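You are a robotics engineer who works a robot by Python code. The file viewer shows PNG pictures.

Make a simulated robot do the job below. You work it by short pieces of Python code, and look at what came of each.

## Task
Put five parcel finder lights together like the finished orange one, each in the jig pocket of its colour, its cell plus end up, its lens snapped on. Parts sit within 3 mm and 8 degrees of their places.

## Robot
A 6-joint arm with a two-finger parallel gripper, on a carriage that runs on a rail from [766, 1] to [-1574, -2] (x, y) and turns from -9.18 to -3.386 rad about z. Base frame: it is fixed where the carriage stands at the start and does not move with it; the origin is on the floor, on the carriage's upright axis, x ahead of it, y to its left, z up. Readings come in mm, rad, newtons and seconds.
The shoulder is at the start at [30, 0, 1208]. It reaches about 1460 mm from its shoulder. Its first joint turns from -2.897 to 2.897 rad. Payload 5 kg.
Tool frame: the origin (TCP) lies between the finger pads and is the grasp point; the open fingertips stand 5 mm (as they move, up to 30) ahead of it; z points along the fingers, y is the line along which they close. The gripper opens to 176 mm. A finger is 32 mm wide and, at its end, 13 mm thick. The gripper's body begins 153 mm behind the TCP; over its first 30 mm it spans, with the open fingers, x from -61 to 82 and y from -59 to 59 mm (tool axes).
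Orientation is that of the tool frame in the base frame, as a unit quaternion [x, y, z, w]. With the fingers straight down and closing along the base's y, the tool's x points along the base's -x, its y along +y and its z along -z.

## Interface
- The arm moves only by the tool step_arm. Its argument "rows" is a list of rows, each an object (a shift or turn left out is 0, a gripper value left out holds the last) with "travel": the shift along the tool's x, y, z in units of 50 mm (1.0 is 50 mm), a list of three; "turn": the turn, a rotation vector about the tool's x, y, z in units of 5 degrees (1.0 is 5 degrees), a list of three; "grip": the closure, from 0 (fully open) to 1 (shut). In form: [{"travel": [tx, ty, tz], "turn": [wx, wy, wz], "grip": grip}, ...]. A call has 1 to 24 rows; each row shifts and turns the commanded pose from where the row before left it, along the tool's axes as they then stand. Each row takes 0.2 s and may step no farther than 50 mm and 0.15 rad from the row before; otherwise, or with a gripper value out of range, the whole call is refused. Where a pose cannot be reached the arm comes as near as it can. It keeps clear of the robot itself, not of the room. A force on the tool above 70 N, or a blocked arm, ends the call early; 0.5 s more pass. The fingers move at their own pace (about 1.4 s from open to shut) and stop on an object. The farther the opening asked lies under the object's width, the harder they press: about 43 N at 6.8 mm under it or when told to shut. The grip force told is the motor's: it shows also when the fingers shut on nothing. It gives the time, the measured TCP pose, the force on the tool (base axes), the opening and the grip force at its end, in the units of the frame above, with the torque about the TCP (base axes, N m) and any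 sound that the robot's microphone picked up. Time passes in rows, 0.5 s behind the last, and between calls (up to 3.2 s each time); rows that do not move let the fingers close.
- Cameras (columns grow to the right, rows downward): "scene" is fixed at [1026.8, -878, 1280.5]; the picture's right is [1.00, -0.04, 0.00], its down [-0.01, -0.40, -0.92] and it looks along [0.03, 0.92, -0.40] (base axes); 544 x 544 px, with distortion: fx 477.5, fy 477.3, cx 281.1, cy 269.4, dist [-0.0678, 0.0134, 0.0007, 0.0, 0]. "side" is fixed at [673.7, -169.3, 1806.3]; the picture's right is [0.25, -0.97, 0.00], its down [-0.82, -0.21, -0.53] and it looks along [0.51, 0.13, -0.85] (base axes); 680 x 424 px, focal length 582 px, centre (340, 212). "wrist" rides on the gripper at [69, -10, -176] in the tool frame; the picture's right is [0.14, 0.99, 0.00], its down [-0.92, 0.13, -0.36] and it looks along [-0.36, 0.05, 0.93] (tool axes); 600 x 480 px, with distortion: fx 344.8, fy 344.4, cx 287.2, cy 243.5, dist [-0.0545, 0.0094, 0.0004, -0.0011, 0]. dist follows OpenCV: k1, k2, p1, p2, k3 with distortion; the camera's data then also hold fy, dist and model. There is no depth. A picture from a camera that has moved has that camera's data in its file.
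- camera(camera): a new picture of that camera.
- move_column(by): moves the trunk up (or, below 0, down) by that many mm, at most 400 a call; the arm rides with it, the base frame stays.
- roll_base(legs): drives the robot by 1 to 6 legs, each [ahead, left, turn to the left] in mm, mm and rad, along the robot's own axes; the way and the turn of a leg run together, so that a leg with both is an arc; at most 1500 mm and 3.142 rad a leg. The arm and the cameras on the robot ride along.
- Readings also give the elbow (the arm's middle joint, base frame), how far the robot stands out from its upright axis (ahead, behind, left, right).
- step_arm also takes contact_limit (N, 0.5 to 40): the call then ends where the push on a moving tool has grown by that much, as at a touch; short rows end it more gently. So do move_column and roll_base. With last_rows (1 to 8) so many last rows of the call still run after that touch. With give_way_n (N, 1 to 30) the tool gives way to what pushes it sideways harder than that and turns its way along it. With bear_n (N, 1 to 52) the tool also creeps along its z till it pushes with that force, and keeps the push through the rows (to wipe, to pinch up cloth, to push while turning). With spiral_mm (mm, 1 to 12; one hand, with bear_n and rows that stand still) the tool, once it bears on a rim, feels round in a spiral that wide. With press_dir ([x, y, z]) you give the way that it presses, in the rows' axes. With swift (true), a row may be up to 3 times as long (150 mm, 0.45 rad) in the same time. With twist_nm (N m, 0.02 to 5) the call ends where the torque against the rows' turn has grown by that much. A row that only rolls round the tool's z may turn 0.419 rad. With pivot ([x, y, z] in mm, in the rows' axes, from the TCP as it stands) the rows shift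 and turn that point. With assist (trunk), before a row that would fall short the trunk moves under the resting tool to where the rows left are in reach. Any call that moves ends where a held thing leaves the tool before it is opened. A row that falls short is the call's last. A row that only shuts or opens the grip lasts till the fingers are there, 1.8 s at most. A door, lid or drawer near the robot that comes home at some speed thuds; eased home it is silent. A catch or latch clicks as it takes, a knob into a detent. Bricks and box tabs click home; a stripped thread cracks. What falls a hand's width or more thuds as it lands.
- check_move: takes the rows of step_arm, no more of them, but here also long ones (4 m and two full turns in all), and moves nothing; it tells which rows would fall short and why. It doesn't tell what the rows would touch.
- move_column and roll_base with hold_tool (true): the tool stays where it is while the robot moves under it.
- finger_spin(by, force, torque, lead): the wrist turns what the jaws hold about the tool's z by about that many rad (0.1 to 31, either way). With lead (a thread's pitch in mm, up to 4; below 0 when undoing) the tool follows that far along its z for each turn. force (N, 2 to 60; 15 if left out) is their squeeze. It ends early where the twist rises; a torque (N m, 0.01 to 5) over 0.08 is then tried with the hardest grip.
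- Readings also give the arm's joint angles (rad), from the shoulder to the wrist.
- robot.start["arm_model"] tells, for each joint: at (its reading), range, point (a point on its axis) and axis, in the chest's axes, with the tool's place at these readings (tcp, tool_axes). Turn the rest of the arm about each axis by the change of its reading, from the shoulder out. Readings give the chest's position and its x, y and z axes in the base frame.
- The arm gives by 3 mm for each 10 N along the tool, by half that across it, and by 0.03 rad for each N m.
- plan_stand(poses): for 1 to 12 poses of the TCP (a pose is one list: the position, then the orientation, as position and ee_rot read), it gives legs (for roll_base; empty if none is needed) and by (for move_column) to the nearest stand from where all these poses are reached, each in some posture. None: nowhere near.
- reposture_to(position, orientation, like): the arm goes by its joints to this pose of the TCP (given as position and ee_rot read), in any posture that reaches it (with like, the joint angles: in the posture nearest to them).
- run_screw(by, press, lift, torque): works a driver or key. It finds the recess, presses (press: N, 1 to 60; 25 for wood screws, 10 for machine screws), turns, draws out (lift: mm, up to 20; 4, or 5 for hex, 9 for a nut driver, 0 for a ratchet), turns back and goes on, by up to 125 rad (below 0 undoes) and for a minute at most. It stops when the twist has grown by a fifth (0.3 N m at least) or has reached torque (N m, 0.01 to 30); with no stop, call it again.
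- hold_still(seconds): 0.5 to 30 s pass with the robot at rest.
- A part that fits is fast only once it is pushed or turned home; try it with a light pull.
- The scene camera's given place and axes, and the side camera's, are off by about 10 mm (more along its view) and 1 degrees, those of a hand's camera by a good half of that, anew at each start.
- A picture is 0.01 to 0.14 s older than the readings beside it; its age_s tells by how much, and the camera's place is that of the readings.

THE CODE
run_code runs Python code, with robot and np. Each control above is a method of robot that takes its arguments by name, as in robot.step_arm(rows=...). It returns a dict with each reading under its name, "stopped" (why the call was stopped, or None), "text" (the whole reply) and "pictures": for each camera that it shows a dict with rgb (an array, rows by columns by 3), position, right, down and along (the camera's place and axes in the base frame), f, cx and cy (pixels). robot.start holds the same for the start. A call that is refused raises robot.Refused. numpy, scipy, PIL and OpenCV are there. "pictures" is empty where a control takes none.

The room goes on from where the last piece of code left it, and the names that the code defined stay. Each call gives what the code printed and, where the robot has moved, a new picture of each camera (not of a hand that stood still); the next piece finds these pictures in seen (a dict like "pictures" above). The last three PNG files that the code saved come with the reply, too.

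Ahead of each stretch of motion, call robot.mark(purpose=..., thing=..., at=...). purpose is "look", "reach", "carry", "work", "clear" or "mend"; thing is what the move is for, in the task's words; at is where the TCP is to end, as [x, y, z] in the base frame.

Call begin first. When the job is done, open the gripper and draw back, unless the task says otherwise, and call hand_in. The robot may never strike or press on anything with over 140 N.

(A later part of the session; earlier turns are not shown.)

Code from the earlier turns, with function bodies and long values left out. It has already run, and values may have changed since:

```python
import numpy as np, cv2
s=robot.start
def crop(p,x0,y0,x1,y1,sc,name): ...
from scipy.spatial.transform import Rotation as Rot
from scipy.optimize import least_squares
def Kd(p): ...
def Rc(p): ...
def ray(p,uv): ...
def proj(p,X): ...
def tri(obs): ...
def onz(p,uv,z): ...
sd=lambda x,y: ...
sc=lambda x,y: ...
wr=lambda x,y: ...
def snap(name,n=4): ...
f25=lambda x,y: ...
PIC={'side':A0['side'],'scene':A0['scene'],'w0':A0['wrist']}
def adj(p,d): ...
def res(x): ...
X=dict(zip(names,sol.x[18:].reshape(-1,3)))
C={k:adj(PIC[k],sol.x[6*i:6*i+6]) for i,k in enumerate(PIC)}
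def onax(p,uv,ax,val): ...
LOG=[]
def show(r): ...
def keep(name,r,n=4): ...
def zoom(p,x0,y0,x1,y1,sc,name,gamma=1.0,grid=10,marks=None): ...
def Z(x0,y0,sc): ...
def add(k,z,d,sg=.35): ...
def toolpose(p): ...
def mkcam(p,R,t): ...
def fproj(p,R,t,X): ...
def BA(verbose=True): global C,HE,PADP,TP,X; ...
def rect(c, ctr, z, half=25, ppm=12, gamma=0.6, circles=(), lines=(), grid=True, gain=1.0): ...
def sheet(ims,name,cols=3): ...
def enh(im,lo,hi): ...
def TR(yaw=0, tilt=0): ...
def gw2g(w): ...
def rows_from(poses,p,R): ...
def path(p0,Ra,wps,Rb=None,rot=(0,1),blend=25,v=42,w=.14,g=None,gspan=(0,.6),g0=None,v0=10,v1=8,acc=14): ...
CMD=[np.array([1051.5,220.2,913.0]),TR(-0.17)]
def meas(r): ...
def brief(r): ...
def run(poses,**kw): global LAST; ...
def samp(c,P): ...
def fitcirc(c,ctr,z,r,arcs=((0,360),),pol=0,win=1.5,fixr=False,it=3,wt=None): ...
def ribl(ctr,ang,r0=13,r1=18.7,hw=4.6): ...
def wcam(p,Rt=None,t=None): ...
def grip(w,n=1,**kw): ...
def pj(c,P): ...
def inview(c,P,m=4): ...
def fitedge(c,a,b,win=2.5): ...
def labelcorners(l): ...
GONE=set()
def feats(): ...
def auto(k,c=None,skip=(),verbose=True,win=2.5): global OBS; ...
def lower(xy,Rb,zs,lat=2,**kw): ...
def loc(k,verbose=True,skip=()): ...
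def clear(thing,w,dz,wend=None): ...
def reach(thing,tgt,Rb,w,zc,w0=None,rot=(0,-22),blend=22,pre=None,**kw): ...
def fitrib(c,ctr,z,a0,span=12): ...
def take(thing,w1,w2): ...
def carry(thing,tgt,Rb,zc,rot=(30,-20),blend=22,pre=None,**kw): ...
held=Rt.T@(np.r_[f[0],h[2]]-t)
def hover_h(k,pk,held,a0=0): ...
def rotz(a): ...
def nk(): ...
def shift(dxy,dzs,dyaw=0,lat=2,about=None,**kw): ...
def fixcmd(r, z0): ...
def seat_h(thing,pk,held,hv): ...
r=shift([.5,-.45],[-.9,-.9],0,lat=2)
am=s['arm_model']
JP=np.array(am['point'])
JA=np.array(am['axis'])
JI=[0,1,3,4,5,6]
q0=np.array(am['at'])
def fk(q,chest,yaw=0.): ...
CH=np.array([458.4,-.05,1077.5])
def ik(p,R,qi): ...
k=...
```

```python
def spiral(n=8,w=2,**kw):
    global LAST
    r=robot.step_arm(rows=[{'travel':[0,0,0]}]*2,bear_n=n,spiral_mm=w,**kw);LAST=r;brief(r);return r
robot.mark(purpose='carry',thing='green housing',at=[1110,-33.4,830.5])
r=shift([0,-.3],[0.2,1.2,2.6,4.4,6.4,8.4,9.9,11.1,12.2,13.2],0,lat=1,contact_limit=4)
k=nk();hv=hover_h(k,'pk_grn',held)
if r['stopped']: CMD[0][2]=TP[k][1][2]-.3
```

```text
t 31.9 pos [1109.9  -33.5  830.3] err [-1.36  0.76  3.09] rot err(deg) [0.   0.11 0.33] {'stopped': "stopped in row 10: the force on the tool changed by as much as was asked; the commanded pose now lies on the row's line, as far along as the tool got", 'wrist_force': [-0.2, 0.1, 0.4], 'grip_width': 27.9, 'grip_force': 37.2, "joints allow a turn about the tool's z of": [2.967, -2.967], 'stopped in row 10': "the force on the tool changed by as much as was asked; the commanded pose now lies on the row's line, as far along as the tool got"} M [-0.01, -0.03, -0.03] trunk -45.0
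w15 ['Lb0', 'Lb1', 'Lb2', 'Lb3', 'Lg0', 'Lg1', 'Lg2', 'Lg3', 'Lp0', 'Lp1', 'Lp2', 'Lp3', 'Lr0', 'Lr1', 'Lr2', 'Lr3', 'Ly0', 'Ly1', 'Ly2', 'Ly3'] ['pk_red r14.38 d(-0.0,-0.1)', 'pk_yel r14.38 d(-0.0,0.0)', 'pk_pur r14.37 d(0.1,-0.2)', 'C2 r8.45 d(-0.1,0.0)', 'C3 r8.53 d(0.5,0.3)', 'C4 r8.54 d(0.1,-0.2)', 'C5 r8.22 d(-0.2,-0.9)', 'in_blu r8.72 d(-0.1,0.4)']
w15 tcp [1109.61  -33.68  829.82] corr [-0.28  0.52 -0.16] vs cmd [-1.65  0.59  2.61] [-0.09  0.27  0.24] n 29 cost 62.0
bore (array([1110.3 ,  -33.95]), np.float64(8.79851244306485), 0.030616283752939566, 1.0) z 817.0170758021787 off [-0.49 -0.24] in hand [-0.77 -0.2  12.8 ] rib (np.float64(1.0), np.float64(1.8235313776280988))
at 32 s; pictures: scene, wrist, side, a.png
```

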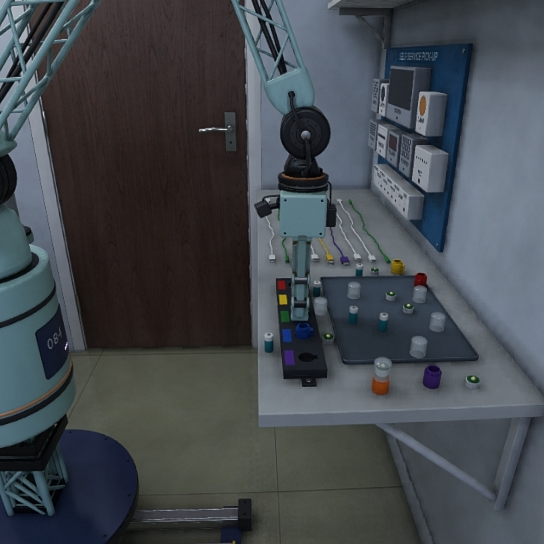

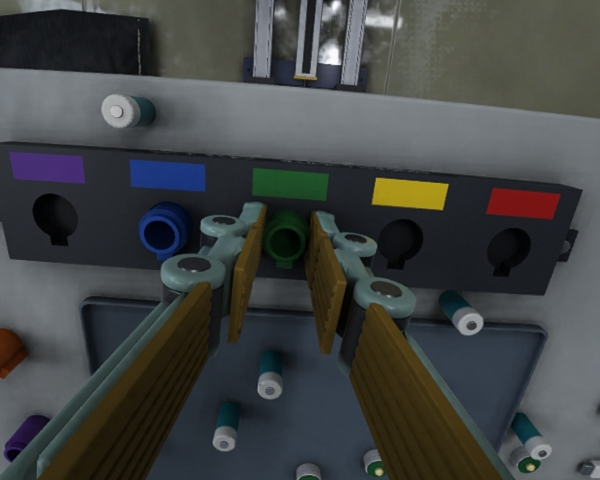

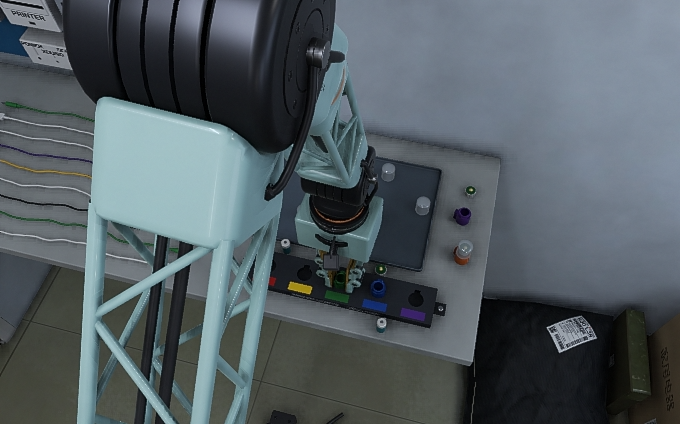

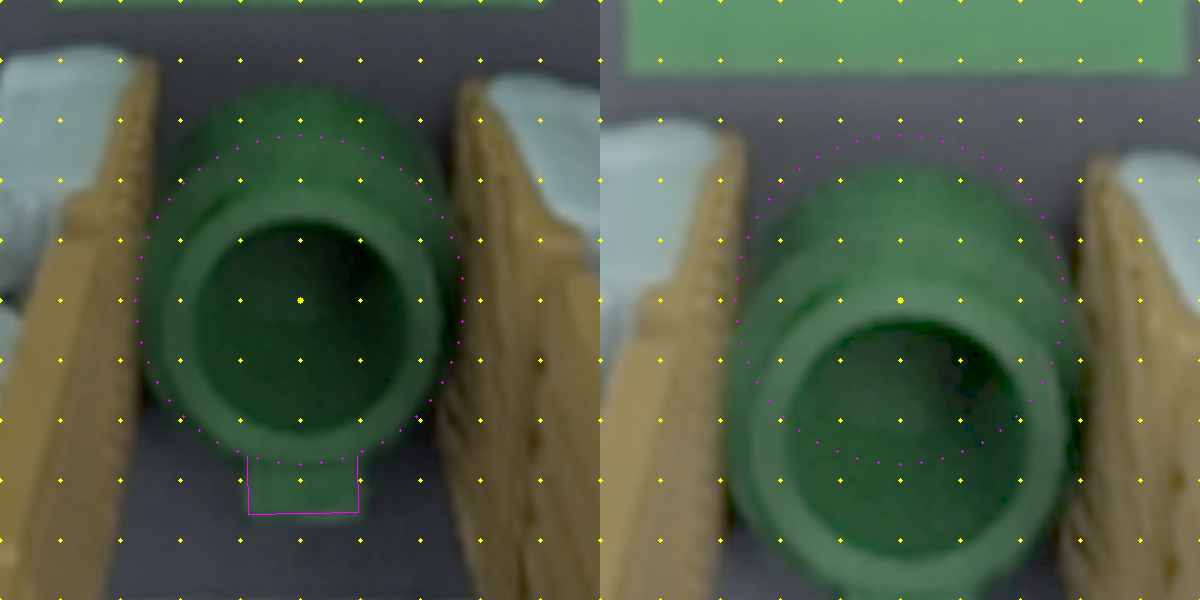

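```python
CMD[0][:2]+=[-.6,.2]
r=clear('green housing',40,44)
k=nk();keep(k,r);c=loc(k);f=fitcirc(c,X['pk_grn'],817.5,8.7,pol=1,win=2);print('green bore',f);X['in_grn']=np.r_[f[0],817.5]
h=X['h_pur'];ims=[]
for kk in('w9',k):
    f=fitcirc(C[kk],h,h[2],8.7,pol=1,win=2.5);print(kk,f,fitrib(C[kk],f[0],h[2]-6,82));ims.append(rect(C[kk],f[0],h[2]-6,ppm=12,circles=[13.7],lines=ribl(f[0],82,r1=17.8)))
sheet(ims,'a.png',2)
```

```text
t 33.4 pos [1111.4  -34.3  872.6] err [ 0.74 -0.24 -0.92] rot err(deg) [ 0.    0.11 -0.24] {'stopped': None, 'wrist_force': [0.4, -0.6, -0.1], 'grip_width': 39.8, 'grip_force': 0.0, "joints allow a turn about the tool's z of": [2.967, -2.967]} M [0.0, 0.03, -0.02] trunk -45.0
w16 ['Lb0', 'Lb1', 'Lb2', 'Lb3', 'Lg0', 'Lg1', 'Lg2', 'Lg3', 'Lp0', 'Lp1', 'Lp2', 'Lp3', 'Lr0', 'Lr1', 'Lr2', 'Lr3', 'Ly0', 'Ly1', 'Ly2', 'Ly3'] ['pk_red r14.36 d(-0.0,-0.0)', 'pk_yel r14.36 d(-0.0,-0.0)', 'pk_pur r14.35 d(0.0,-0.1)', 'C1 r8.43 d(-0.3,-0.1)', 'C2 r8.51 d(0.0,0.0)', 'C3 r8.46 d(0.4,0.2)', 'C4 r8.40 d(0.1,-0.3)', 'C5 r8.24 d(-0.2,-0.8)', 'in_blu r8.70 d(-0.0,0.3)']
w16 tcp [1110.01  -34.06  872.77] corr [-0.75  0.12 -0.04] vs cmd [-0.66  0.   -0.75] [-0.09  0.19 -0.25] n 29 cost 50.1
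green bore (array([1110.16,  -34.08]), np.float64(8.716540525992619), 0.0363733393949941, 1.0)
w9 (array([1315.95, -237.83]), np.float64(9.872475451570265), 0.2124737689616456, 0.8555555555555555) (np.float64(85.75), np.float64(2.1205064700145786))
w16 (array([1312.79, -240.02]), np.float64(8.044234213286916), 0.21912307174606127, 0.7555555555555555) (np.float64(94.0), np.float64(0.8242124815250861))
at 33 s; pictures: scene, wrist, side, a.png
```

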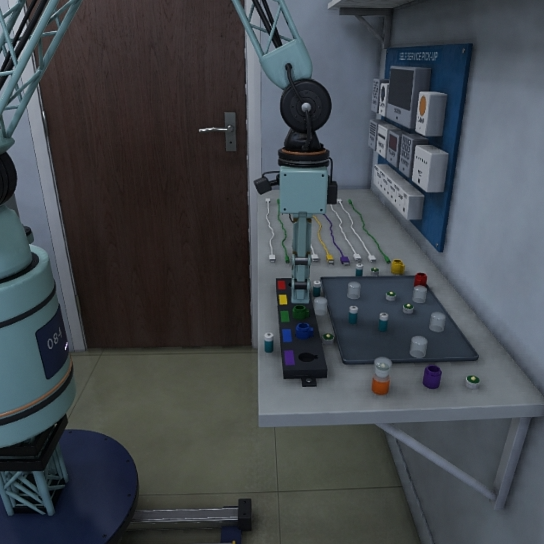

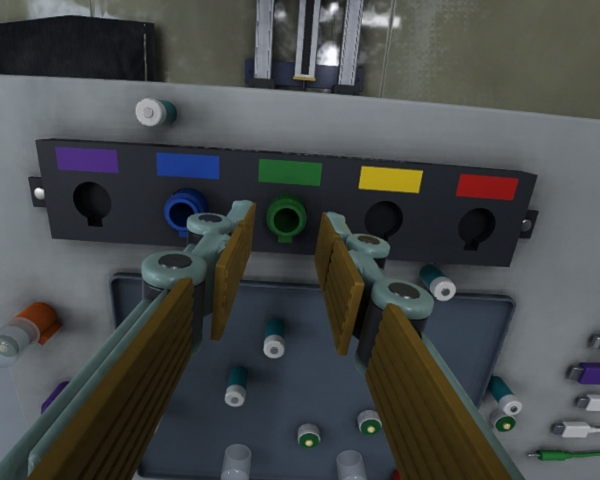

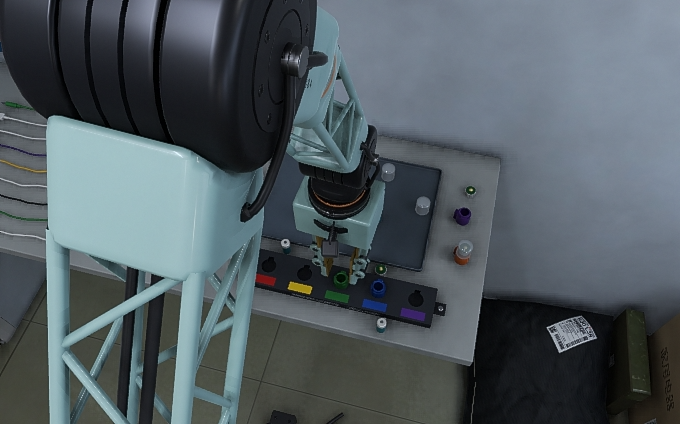

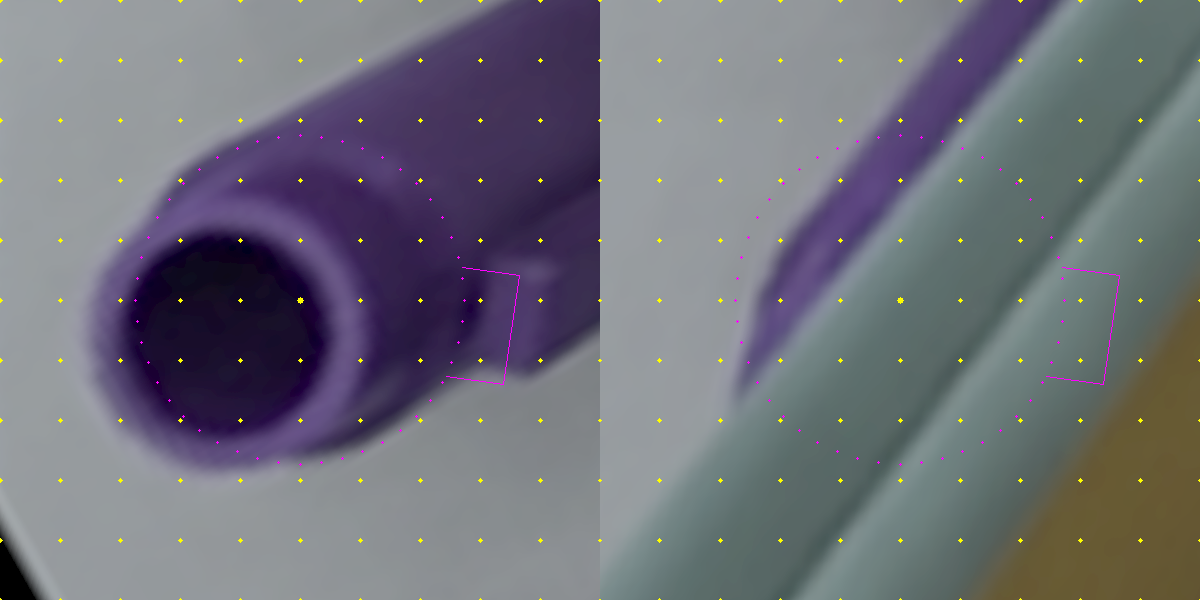

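```python
c=C['w9'];print(fitcirc(c,[1314.9,-236.7],809.6,8.7,pol=1,win=1.5))
ims=[]
for n,kk in [('b3','w9'),('b2','w9'),('b4','w7'),('b1','w4')]:
    P=X[n]-[0,0,2.5];f=fitcirc(C[kk],P,P[2],10,pol=1,wt=[1,-.5,.5],win=2.5);print(n,P,f);ims.append(rect(C[kk],f[0],P[2],ppm=10,circles=[f[1]]))
for n,kk in [('l5','w9'),('l2','w9'),('l4','w7'),('l3','w7')]:
    P=X[n];ims.append(rect(C[kk],P,P[2],ppm=10,circles=[13]))
sheet(ims,'a.png',4)
zoom(PIC['w9'],130,370,400,480,6,'b.png',.7);zoom(PIC['w7'],20,310,130,415,10,'c.png',.7);
```

```text
(array([1314.72, -237.11]), np.float64(8.611204936211022), 0.06119577996995673, 1.0)
b3 [1345.66    4.    793.35] (array([1345.85,    4.4 ]), np.float64(10.488531043466288), 0.1402537178640415, 1.0)
b2 [1323.72   62.99  793.23] (array([1324.02,   63.55]), np.float64(10.552356620559198), 0.15965930993507627, 1.0)
b4 [1159.81 -100.97  788.92] (array([1159.75, -100.63]), np.float64(10.141534857657977), 0.13130176874894417, 1.0)
b1 [1318.96  203.52  788.96] (array([1319.  ,  203.69]), np.float64(10.572499863842486), 0.14583992742797136, 1.0)
at 33 s; pictures: a.png, b.png, c.png
```

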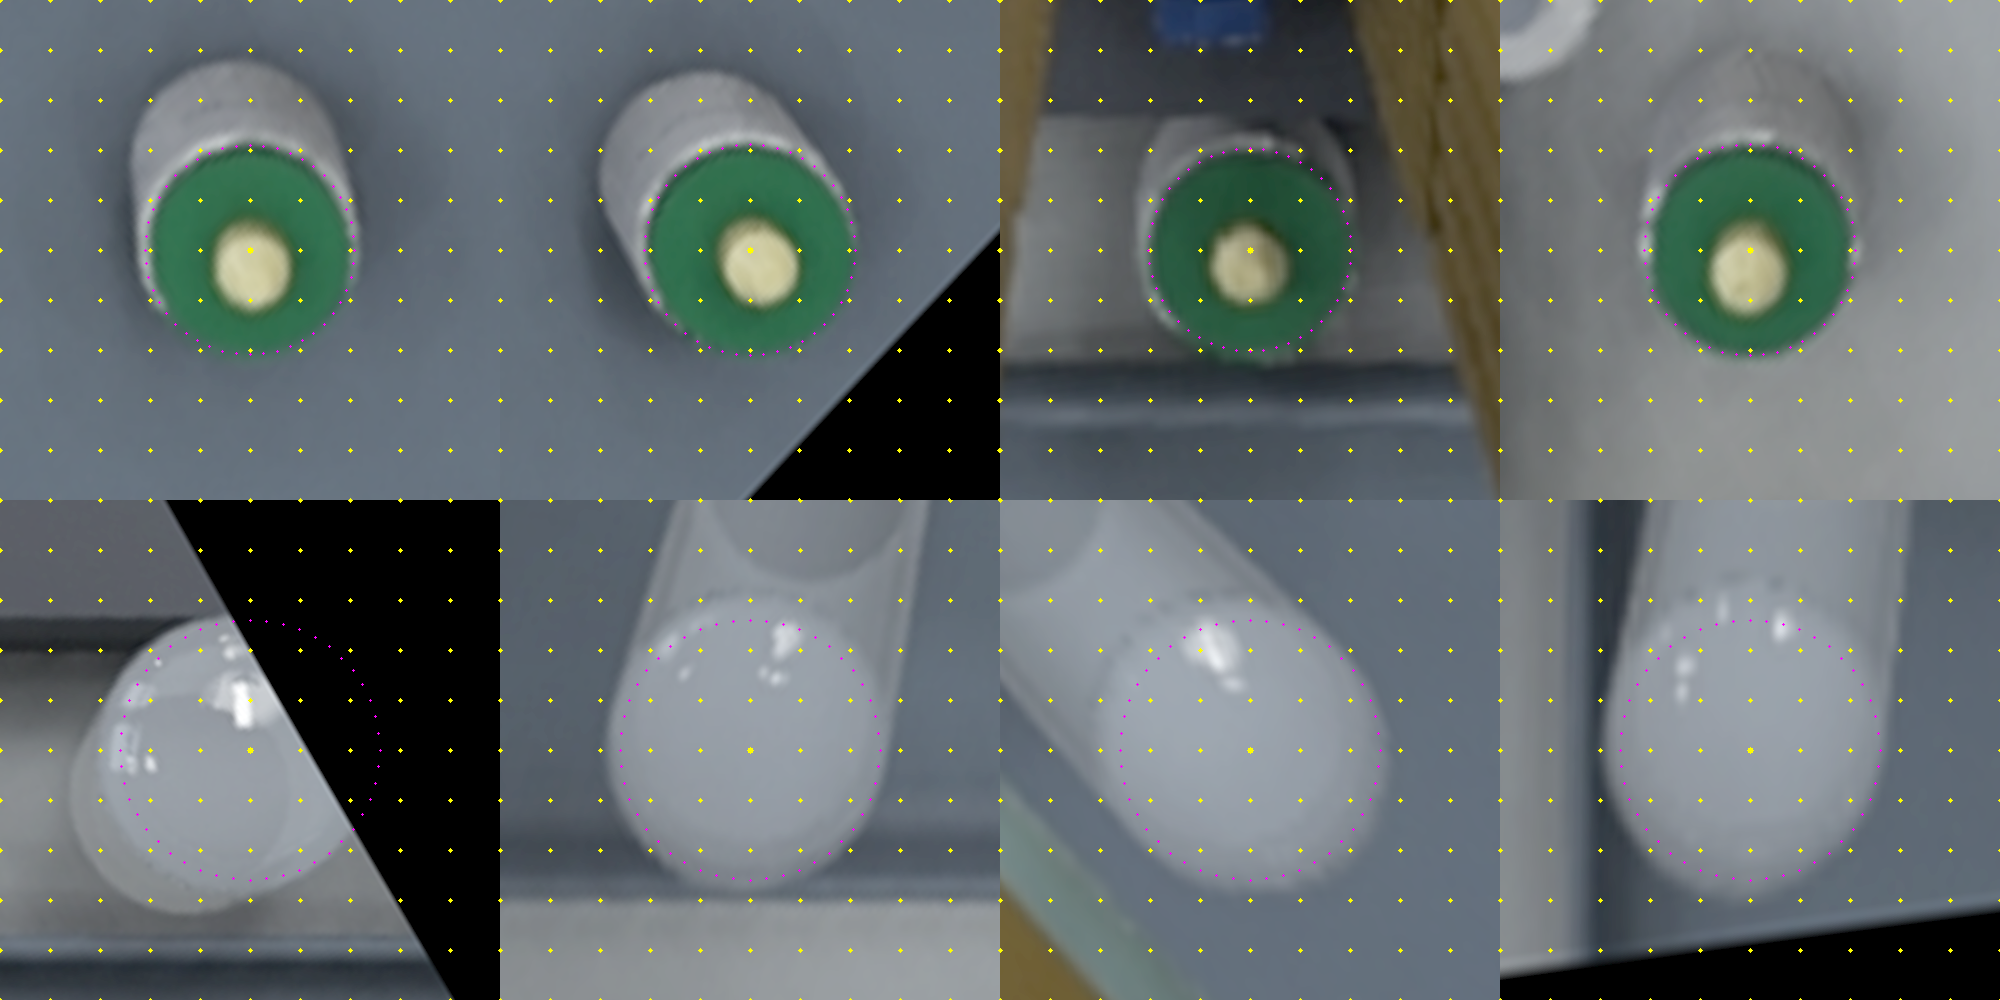

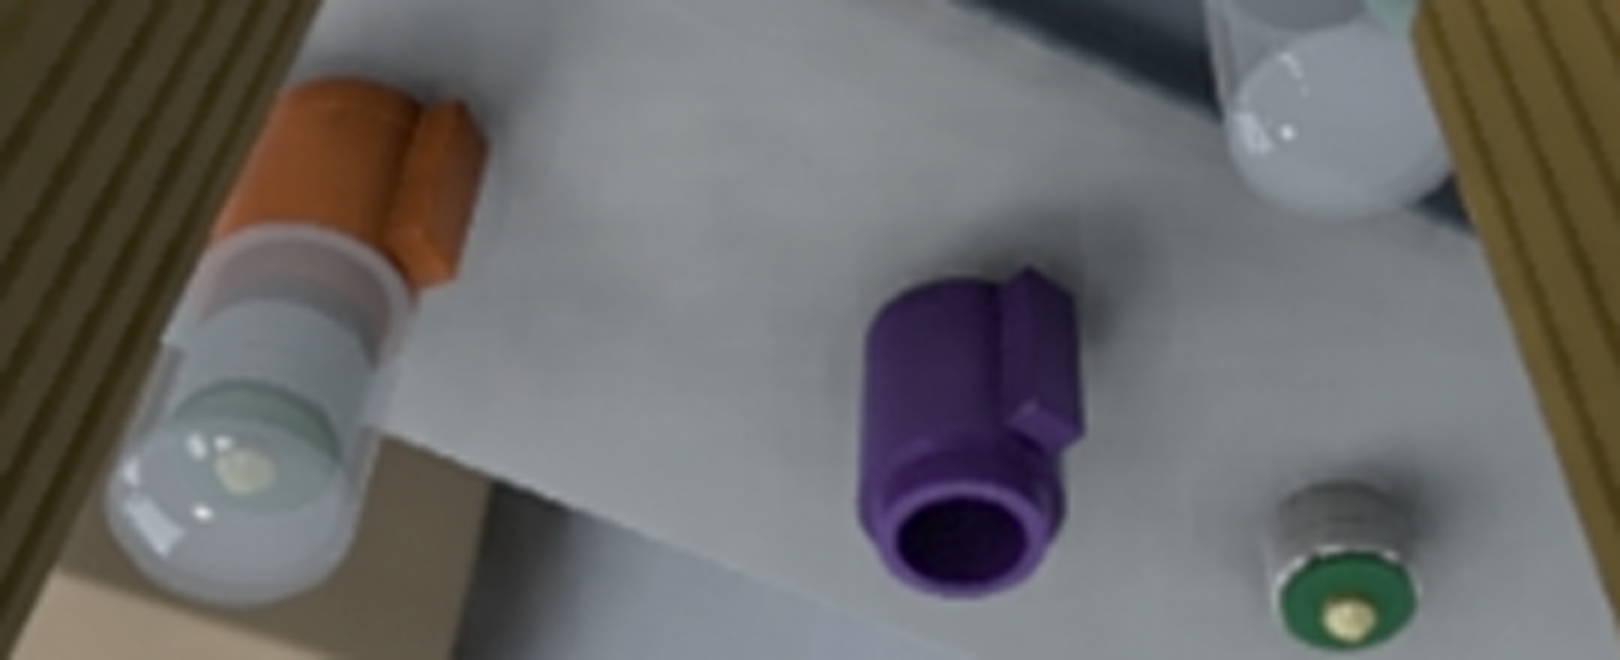

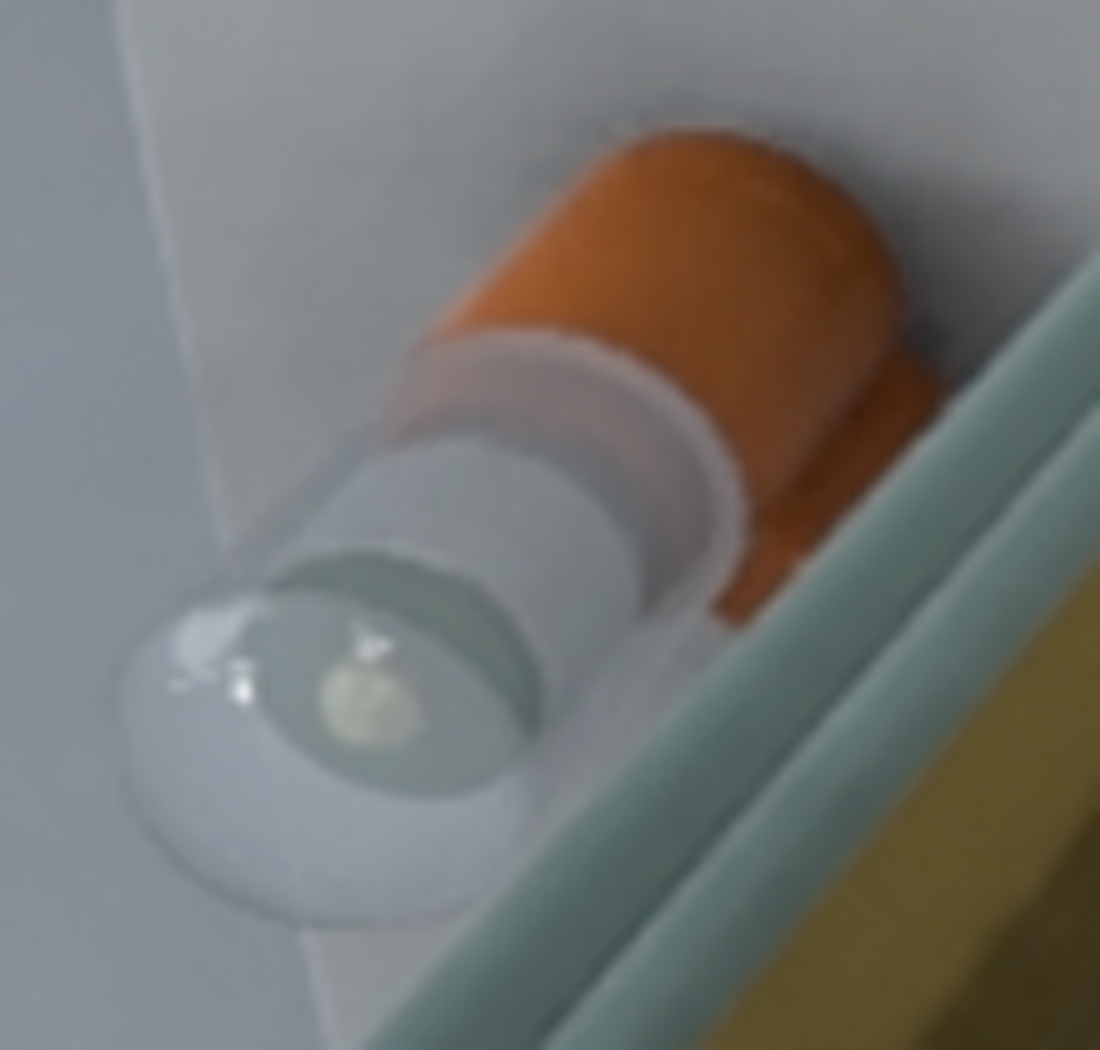

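```python
X['h_pur']=np.array([1314.8,-237.3,809.6]);h=X['h_pur']
CMD[0][:2]+=[-.3,0]
r=reach('purple housing',h+[0,0,13],TR(78),42,874,rot=(0,-35))
def at_h(n,a0):
    GONE.add(n);h=X[n];k=nk();keep(k,LAST);c=loc(k);Rt,t=TP[k]
    f=fitcirc(c,h,h[2],8.7,pol=1,win=3,fixr=True);f=fitcirc(c,f[0],h[2],8.7,pol=1,win=1.2);held=Rt.T@(np.r_[f[0],h[2]]-t);a=fitrib(c,f[0],h[2]-6,a0)
    print('bore',f,'in hand',held,'rib',a)
    sheet([rect(c,f[0],h[2]-6,ppm=14,circles=[13.7],lines=ribl(f[0],a[0],r1=17.8))],'a.png',1)
    return held,a[0]
held,ra=at_h('h_pur',82)
```

```text
14 every row is in reach
t 36.6 pos [1315.3 -237.1  821.6] err [ 0.5  0.2 -1. ] rot err(deg) [0.02 0.16 0.23] {'stopped': None, 'wrist_force': [-0.1, 0.4, -0.7], 'grip_width': 41.9, 'grip_force': 0.0, "joints allow a turn about the tool's z of": [4.538, -1.222]} M [-0.03, 0.03, -0.02] trunk -45.0
w17 [] ['C4 r8.50 d(-0.6,0.4)']
w17 tcp [1315.13 -237.54  820.99] corr [ 0.23 -0.05 -0.11] vs cmd [ 0.33 -0.24 -1.61] [0.08 0.25 0.08] n 1 cost 0.2
bore (array([1315.35, -237.66]), np.float64(8.729481595644064), 0.025405934821576714, 1.0) in hand [ 0.08 -0.29 11.39] rib (np.float64(76.5), np.float64(6.015320810974038))
at 37 s; pictures: scene, wrist, side, a.png
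```

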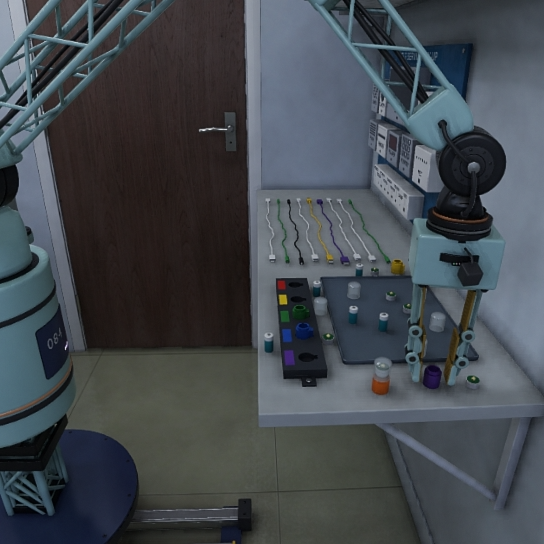

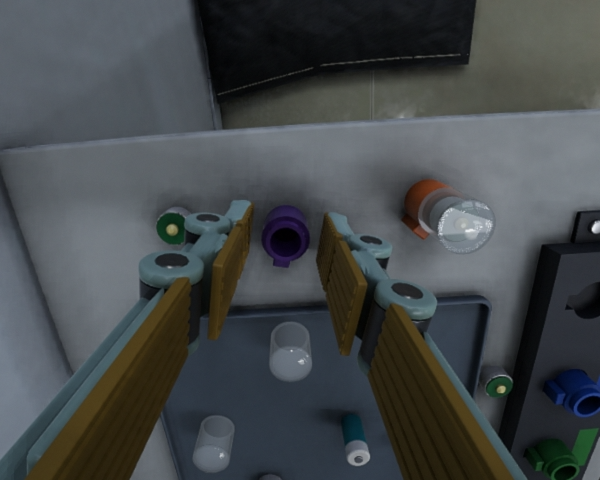

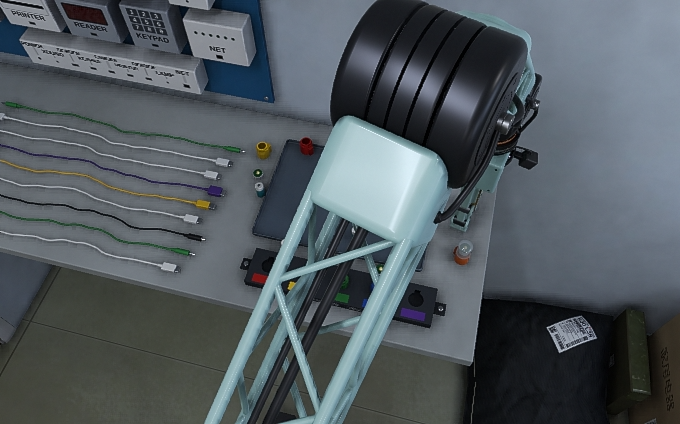

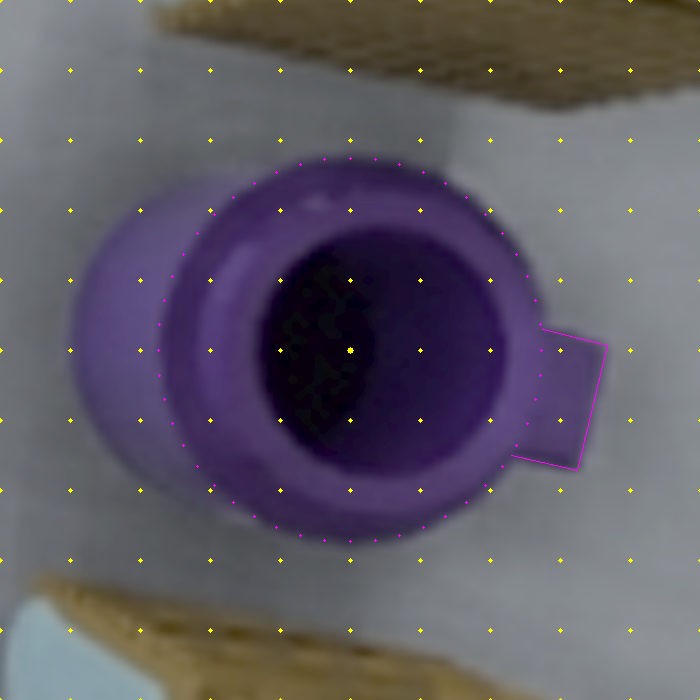

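```python
r=take('purple housing',31,21);assert 26<r['grip_width']<30
held[1]=-.22
Rb=rotz(-ra+.3)@CMD[1];top=np.r_[X['pk_pur'][:2]+[1.,-.6],831.]
r=carry('purple housing',top-Rb@held,Rb,893,rot=(35,-30))
hv=hover_h(nk(),'pk_pur',held)
```

```text
t 37.7 pos [1315.1 -237.   822.1] err [ 0.3  0.3 -0.5] rot err(deg) [0.02 0.16 0.23] {'stopped': None, 'wrist_force': [-0.1, -0.3, -0.3], 'mean force': [-0.07, -0.08, 0.04], 'grip_width': 28.1, 'grip_force': 40.8, "joints allow a turn about the tool's z of": [4.538, -1.222]} M [-0.02, -0.01, 0.02] trunk -45.0
14 every row is in reach
t 41.0 pos [1113.9 -177.3  843.7] err [2.04 0.75 1.31] rot err(deg) [-0.23 -0.12 -0.08] {'stopped': None, 'wrist_force': [0.0, 0.9, 0.9], 'grip_width': 28.1, 'grip_force': 41.0, "joints allow a turn about the tool's z of": [3.316, -2.618]} M [-0.04, -0.02, 0.01] trunk -45.0
w18 ['Lb0', 'Lb1', 'Lb2', 'Lb3', 'Lg0', 'Lg1', 'Lg2', 'Lg3', 'Lp0', 'Lp1', 'Lp2', 'Lp3'] ['C5 r8.24 d(-0.3,-0.4)', 'in_blu r8.69 d(-0.1,-0.2)', 'in_grn r8.68 d(-0.0,-0.4)']
w18 tcp [1113.23 -177.33  844.23] corr [-0.4   0.61  0.47] vs cmd [1.37 0.73 1.84] [-0.45  0.03 -0.12] n 15 cost 40.8
bore (array([1113.03, -177.63]), np.float64(8.722134443592727), 0.04636759620335429, 1.0) z 832.8412139778658 off [2.24 0.04] in hand [ 0.2  -0.21 11.39] rib (np.float64(0.0), np.float64(2.850191029058994))
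at 41 s; pictures: scene, wrist, side, a.png
```

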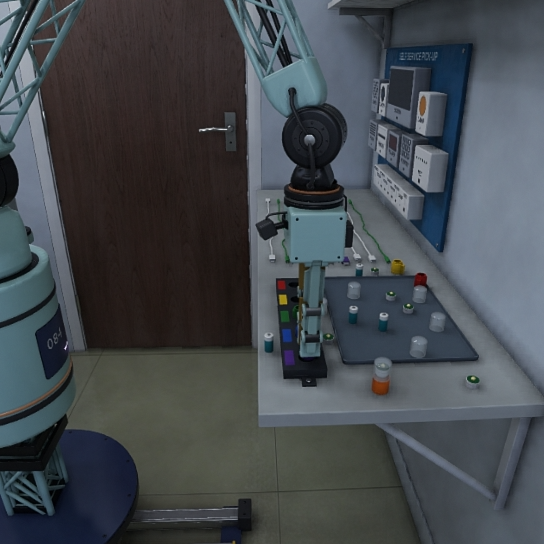

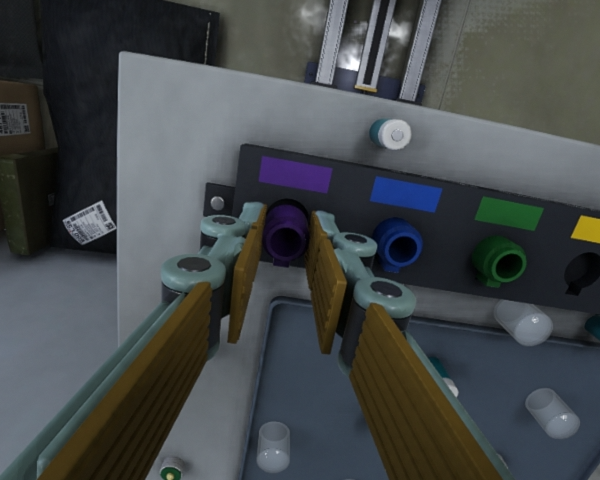

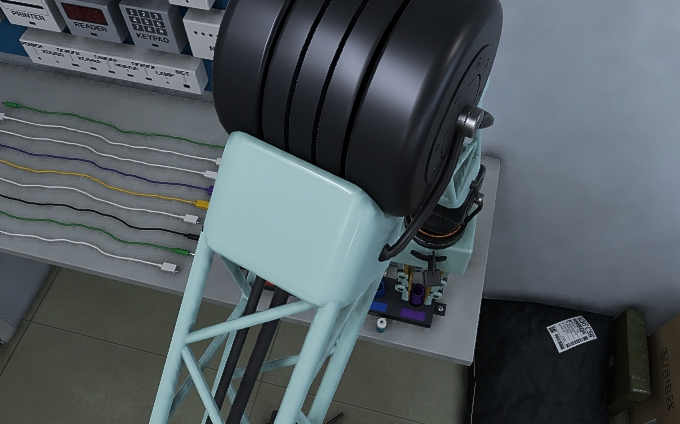

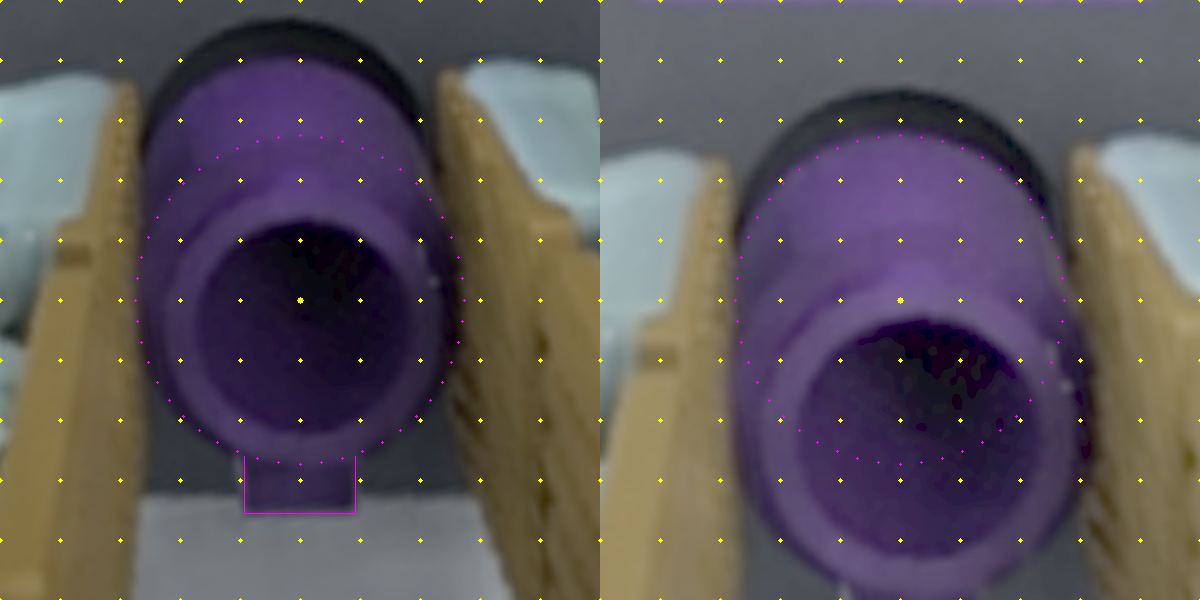

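```python
robot.mark(purpose='carry',thing='purple housing',at=[1110.8,-177.5,829])
shift([-1.6,0],[1.2,2.4,3.0]);hv=hover_h(nk(),'pk_pur',held)
def push_h(pk,held,hv,dxy=(0,0)):
    xy,zt,a=hv;gap=max(zt-827.3,0);D=gap+10
    zs=[gap*.5,gap+.6,gap+2.2,gap+4.4,gap+6.6,gap+8.4,D-.3,D+.9,D+2,D+3]
    r=shift(dxy,zs,0,lat=1,contact_limit=4)
    k=nk();hv=hover_h(k,pk,held)
    if r['stopped']: CMD[0][2]=TP[k][1][2]-.3
    return hv
if np.linalg.norm(hv[0]-X['pk_pur'][:2])<.55: hv=push_h('pk_pur',held,hv)
```

```text
t 41.8 pos [1112.1 -177.5  840.9] err [1.84 0.55 1.51] rot err(deg) [-0.23 -0.12 -0.08] {'stopped': None, 'wrist_force': [0.3, 0.3, 0.4], 'grip_width': 28.1, 'grip_force': 42.0, "joints allow a turn about the tool's z of": [3.316, -2.618]} M [0.0, -0.04, -0.01] trunk -45.0
w19 ['Lb0', 'Lb1', 'Lb2', 'Lb3', 'Lg0', 'Lg1', 'Lg2', 'Lg3', 'Lp0', 'Lp1', 'Lp2', 'Lp3'] ['C5 r8.28 d(-0.3,-0.4)', 'in_blu r8.70 d(-0.0,-0.2)', 'in_grn r8.71 d(-0.0,-0.3)']
w19 tcp [1110.21 -176.98  840.08] corr [-1.34  0.52 -0.25] vs cmd [-0.05  1.07  0.69] [-0.47  0.03 -0.1 ] n 15 cost 47.9
bore (array([1110.02, -177.29]), np.float64(8.720384699921055), 0.03829853703309816, 1.0) z 828.6878298066902 off [-0.77  0.39] in hand [ 0.19 -0.21 11.39] rib (np.float64(-1.75), np.float64(1.882791216512472))
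at 42 s; pictures: scene, wrist, side, a.png
```

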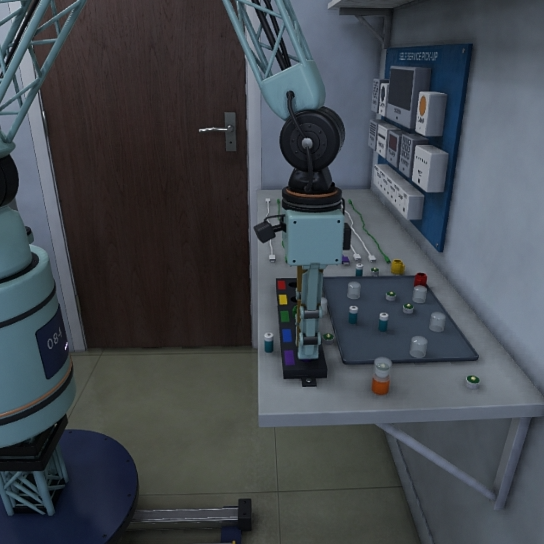

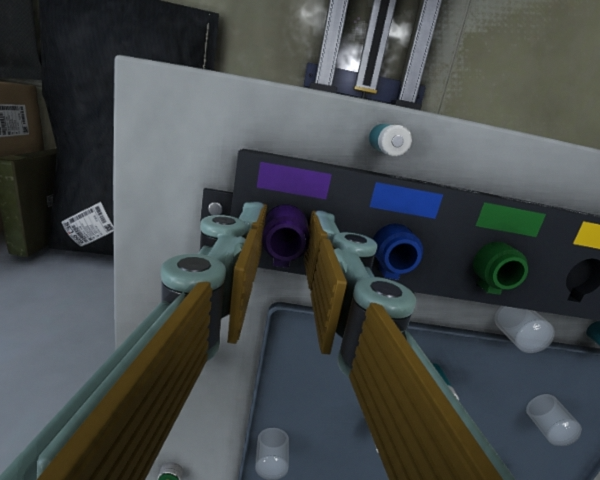

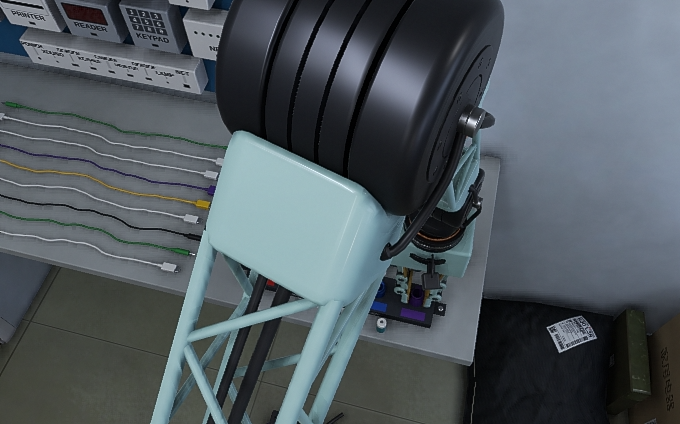

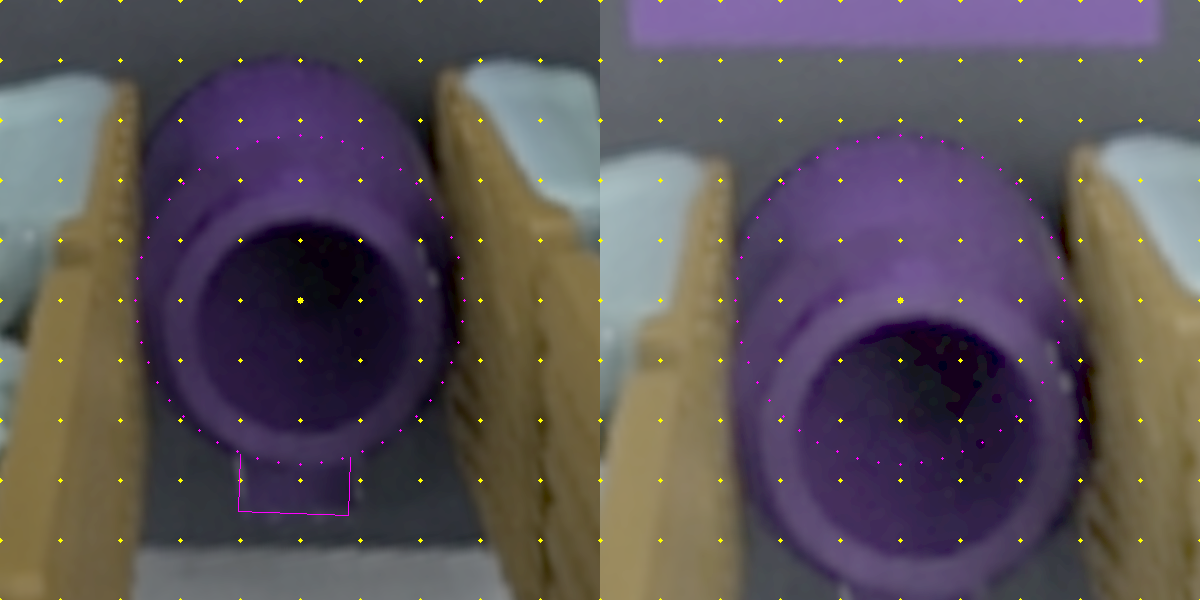

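```python
hv=push_h('pk_pur',held,hv,(.6,0))
```

```text
t 43.7 pos [1111.1 -176.4  829.5] err [0.24 1.65 4.49] rot err(deg) [-0.23 -0.12 -0.08] {'stopped': "stopped in row 7: the force on the tool changed by as much as was asked; the commanded pose now lies on the row's line, as far along as the tool got", 'wrist_force': [-0.2, 0.4, 0.7], 'grip_width': 28.1, 'grip_force': 42.3, "joints allow a turn about the tool's z of": [3.316, -2.618], 'stopped in row 7': "the force on the tool changed by as much as was asked; the commanded pose now lies on the row's line, as far along as the tool got"} M [0.01, -0.02, 0.01] trunk -45.0
w20 ['Lb0', 'Lb1', 'Lb2', 'Lb3', 'Lg0', 'Lg1', 'Lg2', 'Lg3', 'Lp0', 'Lp1', 'Lp2', 'Lp3'] ['C5 r8.28 d(-0.4,-0.4)', 'in_blu r8.70 d(-0.1,-0.2)', 'in_grn r8.71 d(-0.1,-0.4)']
w20 tcp [1110.92 -177.37  830.19] corr [-0.29 -0.92  0.42] vs cmd [0.06 0.68 5.18] [-0.44 -0.01 -0.1 ] n 15 cost 51.2
bore (array([1110.73, -177.7 ]), np.float64(8.720453198529436), 0.04479270303259675, 1.0) z 818.7969817026153 off [-0.06 -0.02] in hand [ 0.2  -0.23 11.39] rib (np.float64(-3.5), np.float64(1.2453449195386928))
at 44 s; pictures: scene, wrist, side, a.png
```

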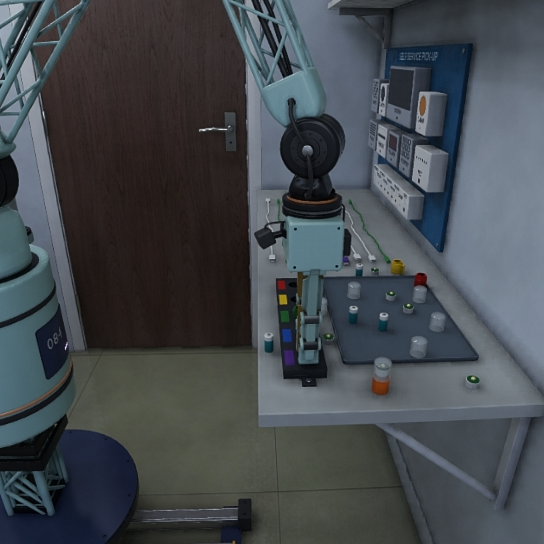

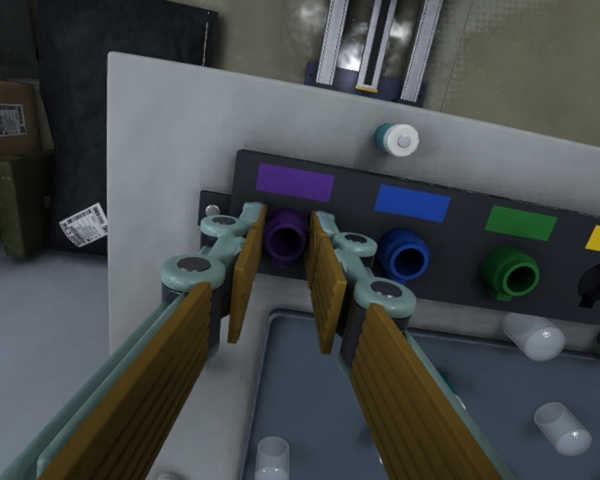

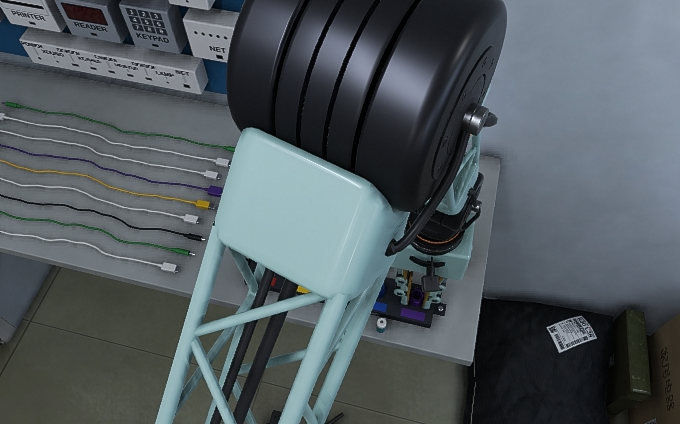

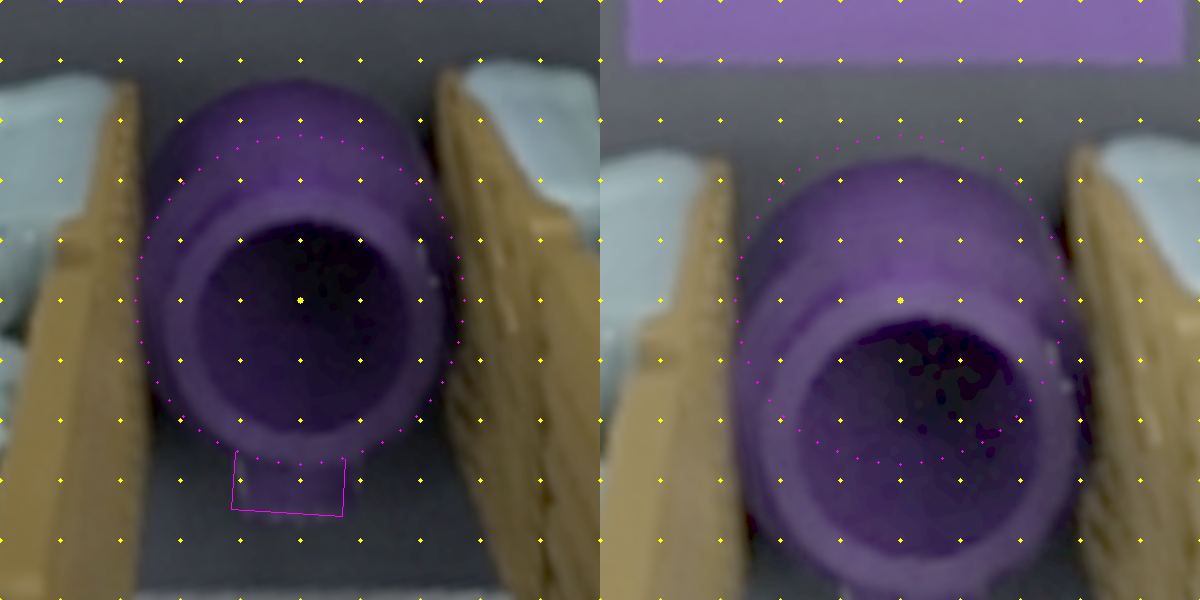

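```python
r=clear('purple housing',40,44)
k=nk();keep(k,r);c=loc(k);f=fitcirc(c,X['pk_pur'],817.5,8.7,pol=1,win=2);print('purple bore',f);X['in_pur']=np.r_[f[0],817.5]
def boxpts(x0,x1,y0,y1,z0,z1,n=5): return np.array([[a,b,c_] for a in np.linspace(x0,x1,n) for b in np.linspace(y0,y1,n) for c_ in np.linspace(z0,z1,n)])
HAND=np.vstack([boxpts(-46,46,-59,59,-242,-153),boxpts(-67,-45,-26,26,-205,-158),boxpts(45,96,-28,8,-218,-163),
 [[62*np.cos(a),62*np.sin(a),z] for a in np.linspace(0,6.28,16) for z in(-290,-333,-380)]])
OBST={'wall':([1485,-2000,0],[3000,2000,3000]),'panel':([1472,212,825],[3000,1000,1320]),'boxes':([1434,228,975],[3000,1000,1260]),'hub':([1434,355,860],[3000,1000,940]),'shelf':([1262,-400,1425],[3000,1000,1480])}
def bdist(P,b): return np.linalg.norm(np.maximum(0,np.maximum(np.array(b[0])-P,P-np.array(b[1]))),axis=1).min()
def clearance(ps):
    out={n:1e9 for n in OBST};q=np.array(LAST['joint angles']);j5=[]
    for p,R,_ in ps:
        P=HAND@R.T+p
        for n,b in OBST.items(): out[n]=min(out[n],bdist(P,b))
        q=ik(p,R,q);J=fk(q,CH,-.0024)[2];fa=np.linspace(J[2],J[4],30);out['shelf']=min(out['shelf'],bdist(fa,OBST['shelf'])-65);j5.append(q[5])
    return {n:round(float(v)) for n,v in out.items()},round(min(j5),2)
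G=np.array([0,0,24.])
h=X['h_red'];print(fitrib(C['w4'],h,h[2]-6,-126),fitrib(C['w3'],h,h[2]-6,-126))
Rb=TR(-122,-12);tgt=h+[0,0,-8]-Rb@G;print(tgt)
ps=path(*CMD,[np.r_[tgt[:2],876],tgt],Rb,rot=(0,-90),v1=5);print(len(ps),clearance(ps),robot.check_move(rows=rows_from(ps,*CMD))['text'])
sheet([rect(C[kk],h,h[2]-6,ppm=12,circles=[13.7],lines=ribl(h,-126,r1=17.8)) for kk in('w3','w4')],'a.png',2)
```

```text
t 45.2 pos [1111.5 -176.9  874.3] err [0.64 1.15 0.41] rot err(deg) [-0.23 -0.12 -0.08] {'stopped': None, 'wrist_force': [0.6, -0.1, 0.3], 'grip_width': 39.5, 'grip_force': 0.0, "joints allow a turn about the tool's z of": [3.316, -2.618]} M [0.07, 0.02, 0.0] trunk -45.0
w21 ['Lb0', 'Lb1', 'Lb2', 'Lb3', 'Lg0', 'Lg1', 'Lg2', 'Lg3', 'Lp0', 'Lp1', 'Lp2', 'Lp3', 'Ly3'] ['pk_yel r14.36 d(-0.0,-0.0)', 'C5 r8.30 d(-0.2,-0.4)', 'in_blu r8.68 d(-0.1,-0.2)', 'in_grn r8.71 d(-0.0,-0.3)']
w21 tcp [1111.76 -176.38  873.97] corr [0.18 0.3  0.13] vs cmd [0.9  1.67 0.09] [-0.33  0.01 -0.07] n 17 cost 34.7
purple bore (array([1110.99, -177.74]), np.float64(8.684439583494866), 0.039512046859802474, 1.0)
(np.float64(-132.25), np.float64(3.0895781277648964)) (np.float64(-131.0), np.float64(2.142725457515872))
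[1406.65  117.14  828.45]
21 ({'wall': 21, 'panel': 55, 'boxes': 49, 'hub': 186, 'shelf': 51}, np.float64(0.5)) every row is in reach
at 45 s; pictures: scene, wrist, side, a.png
```

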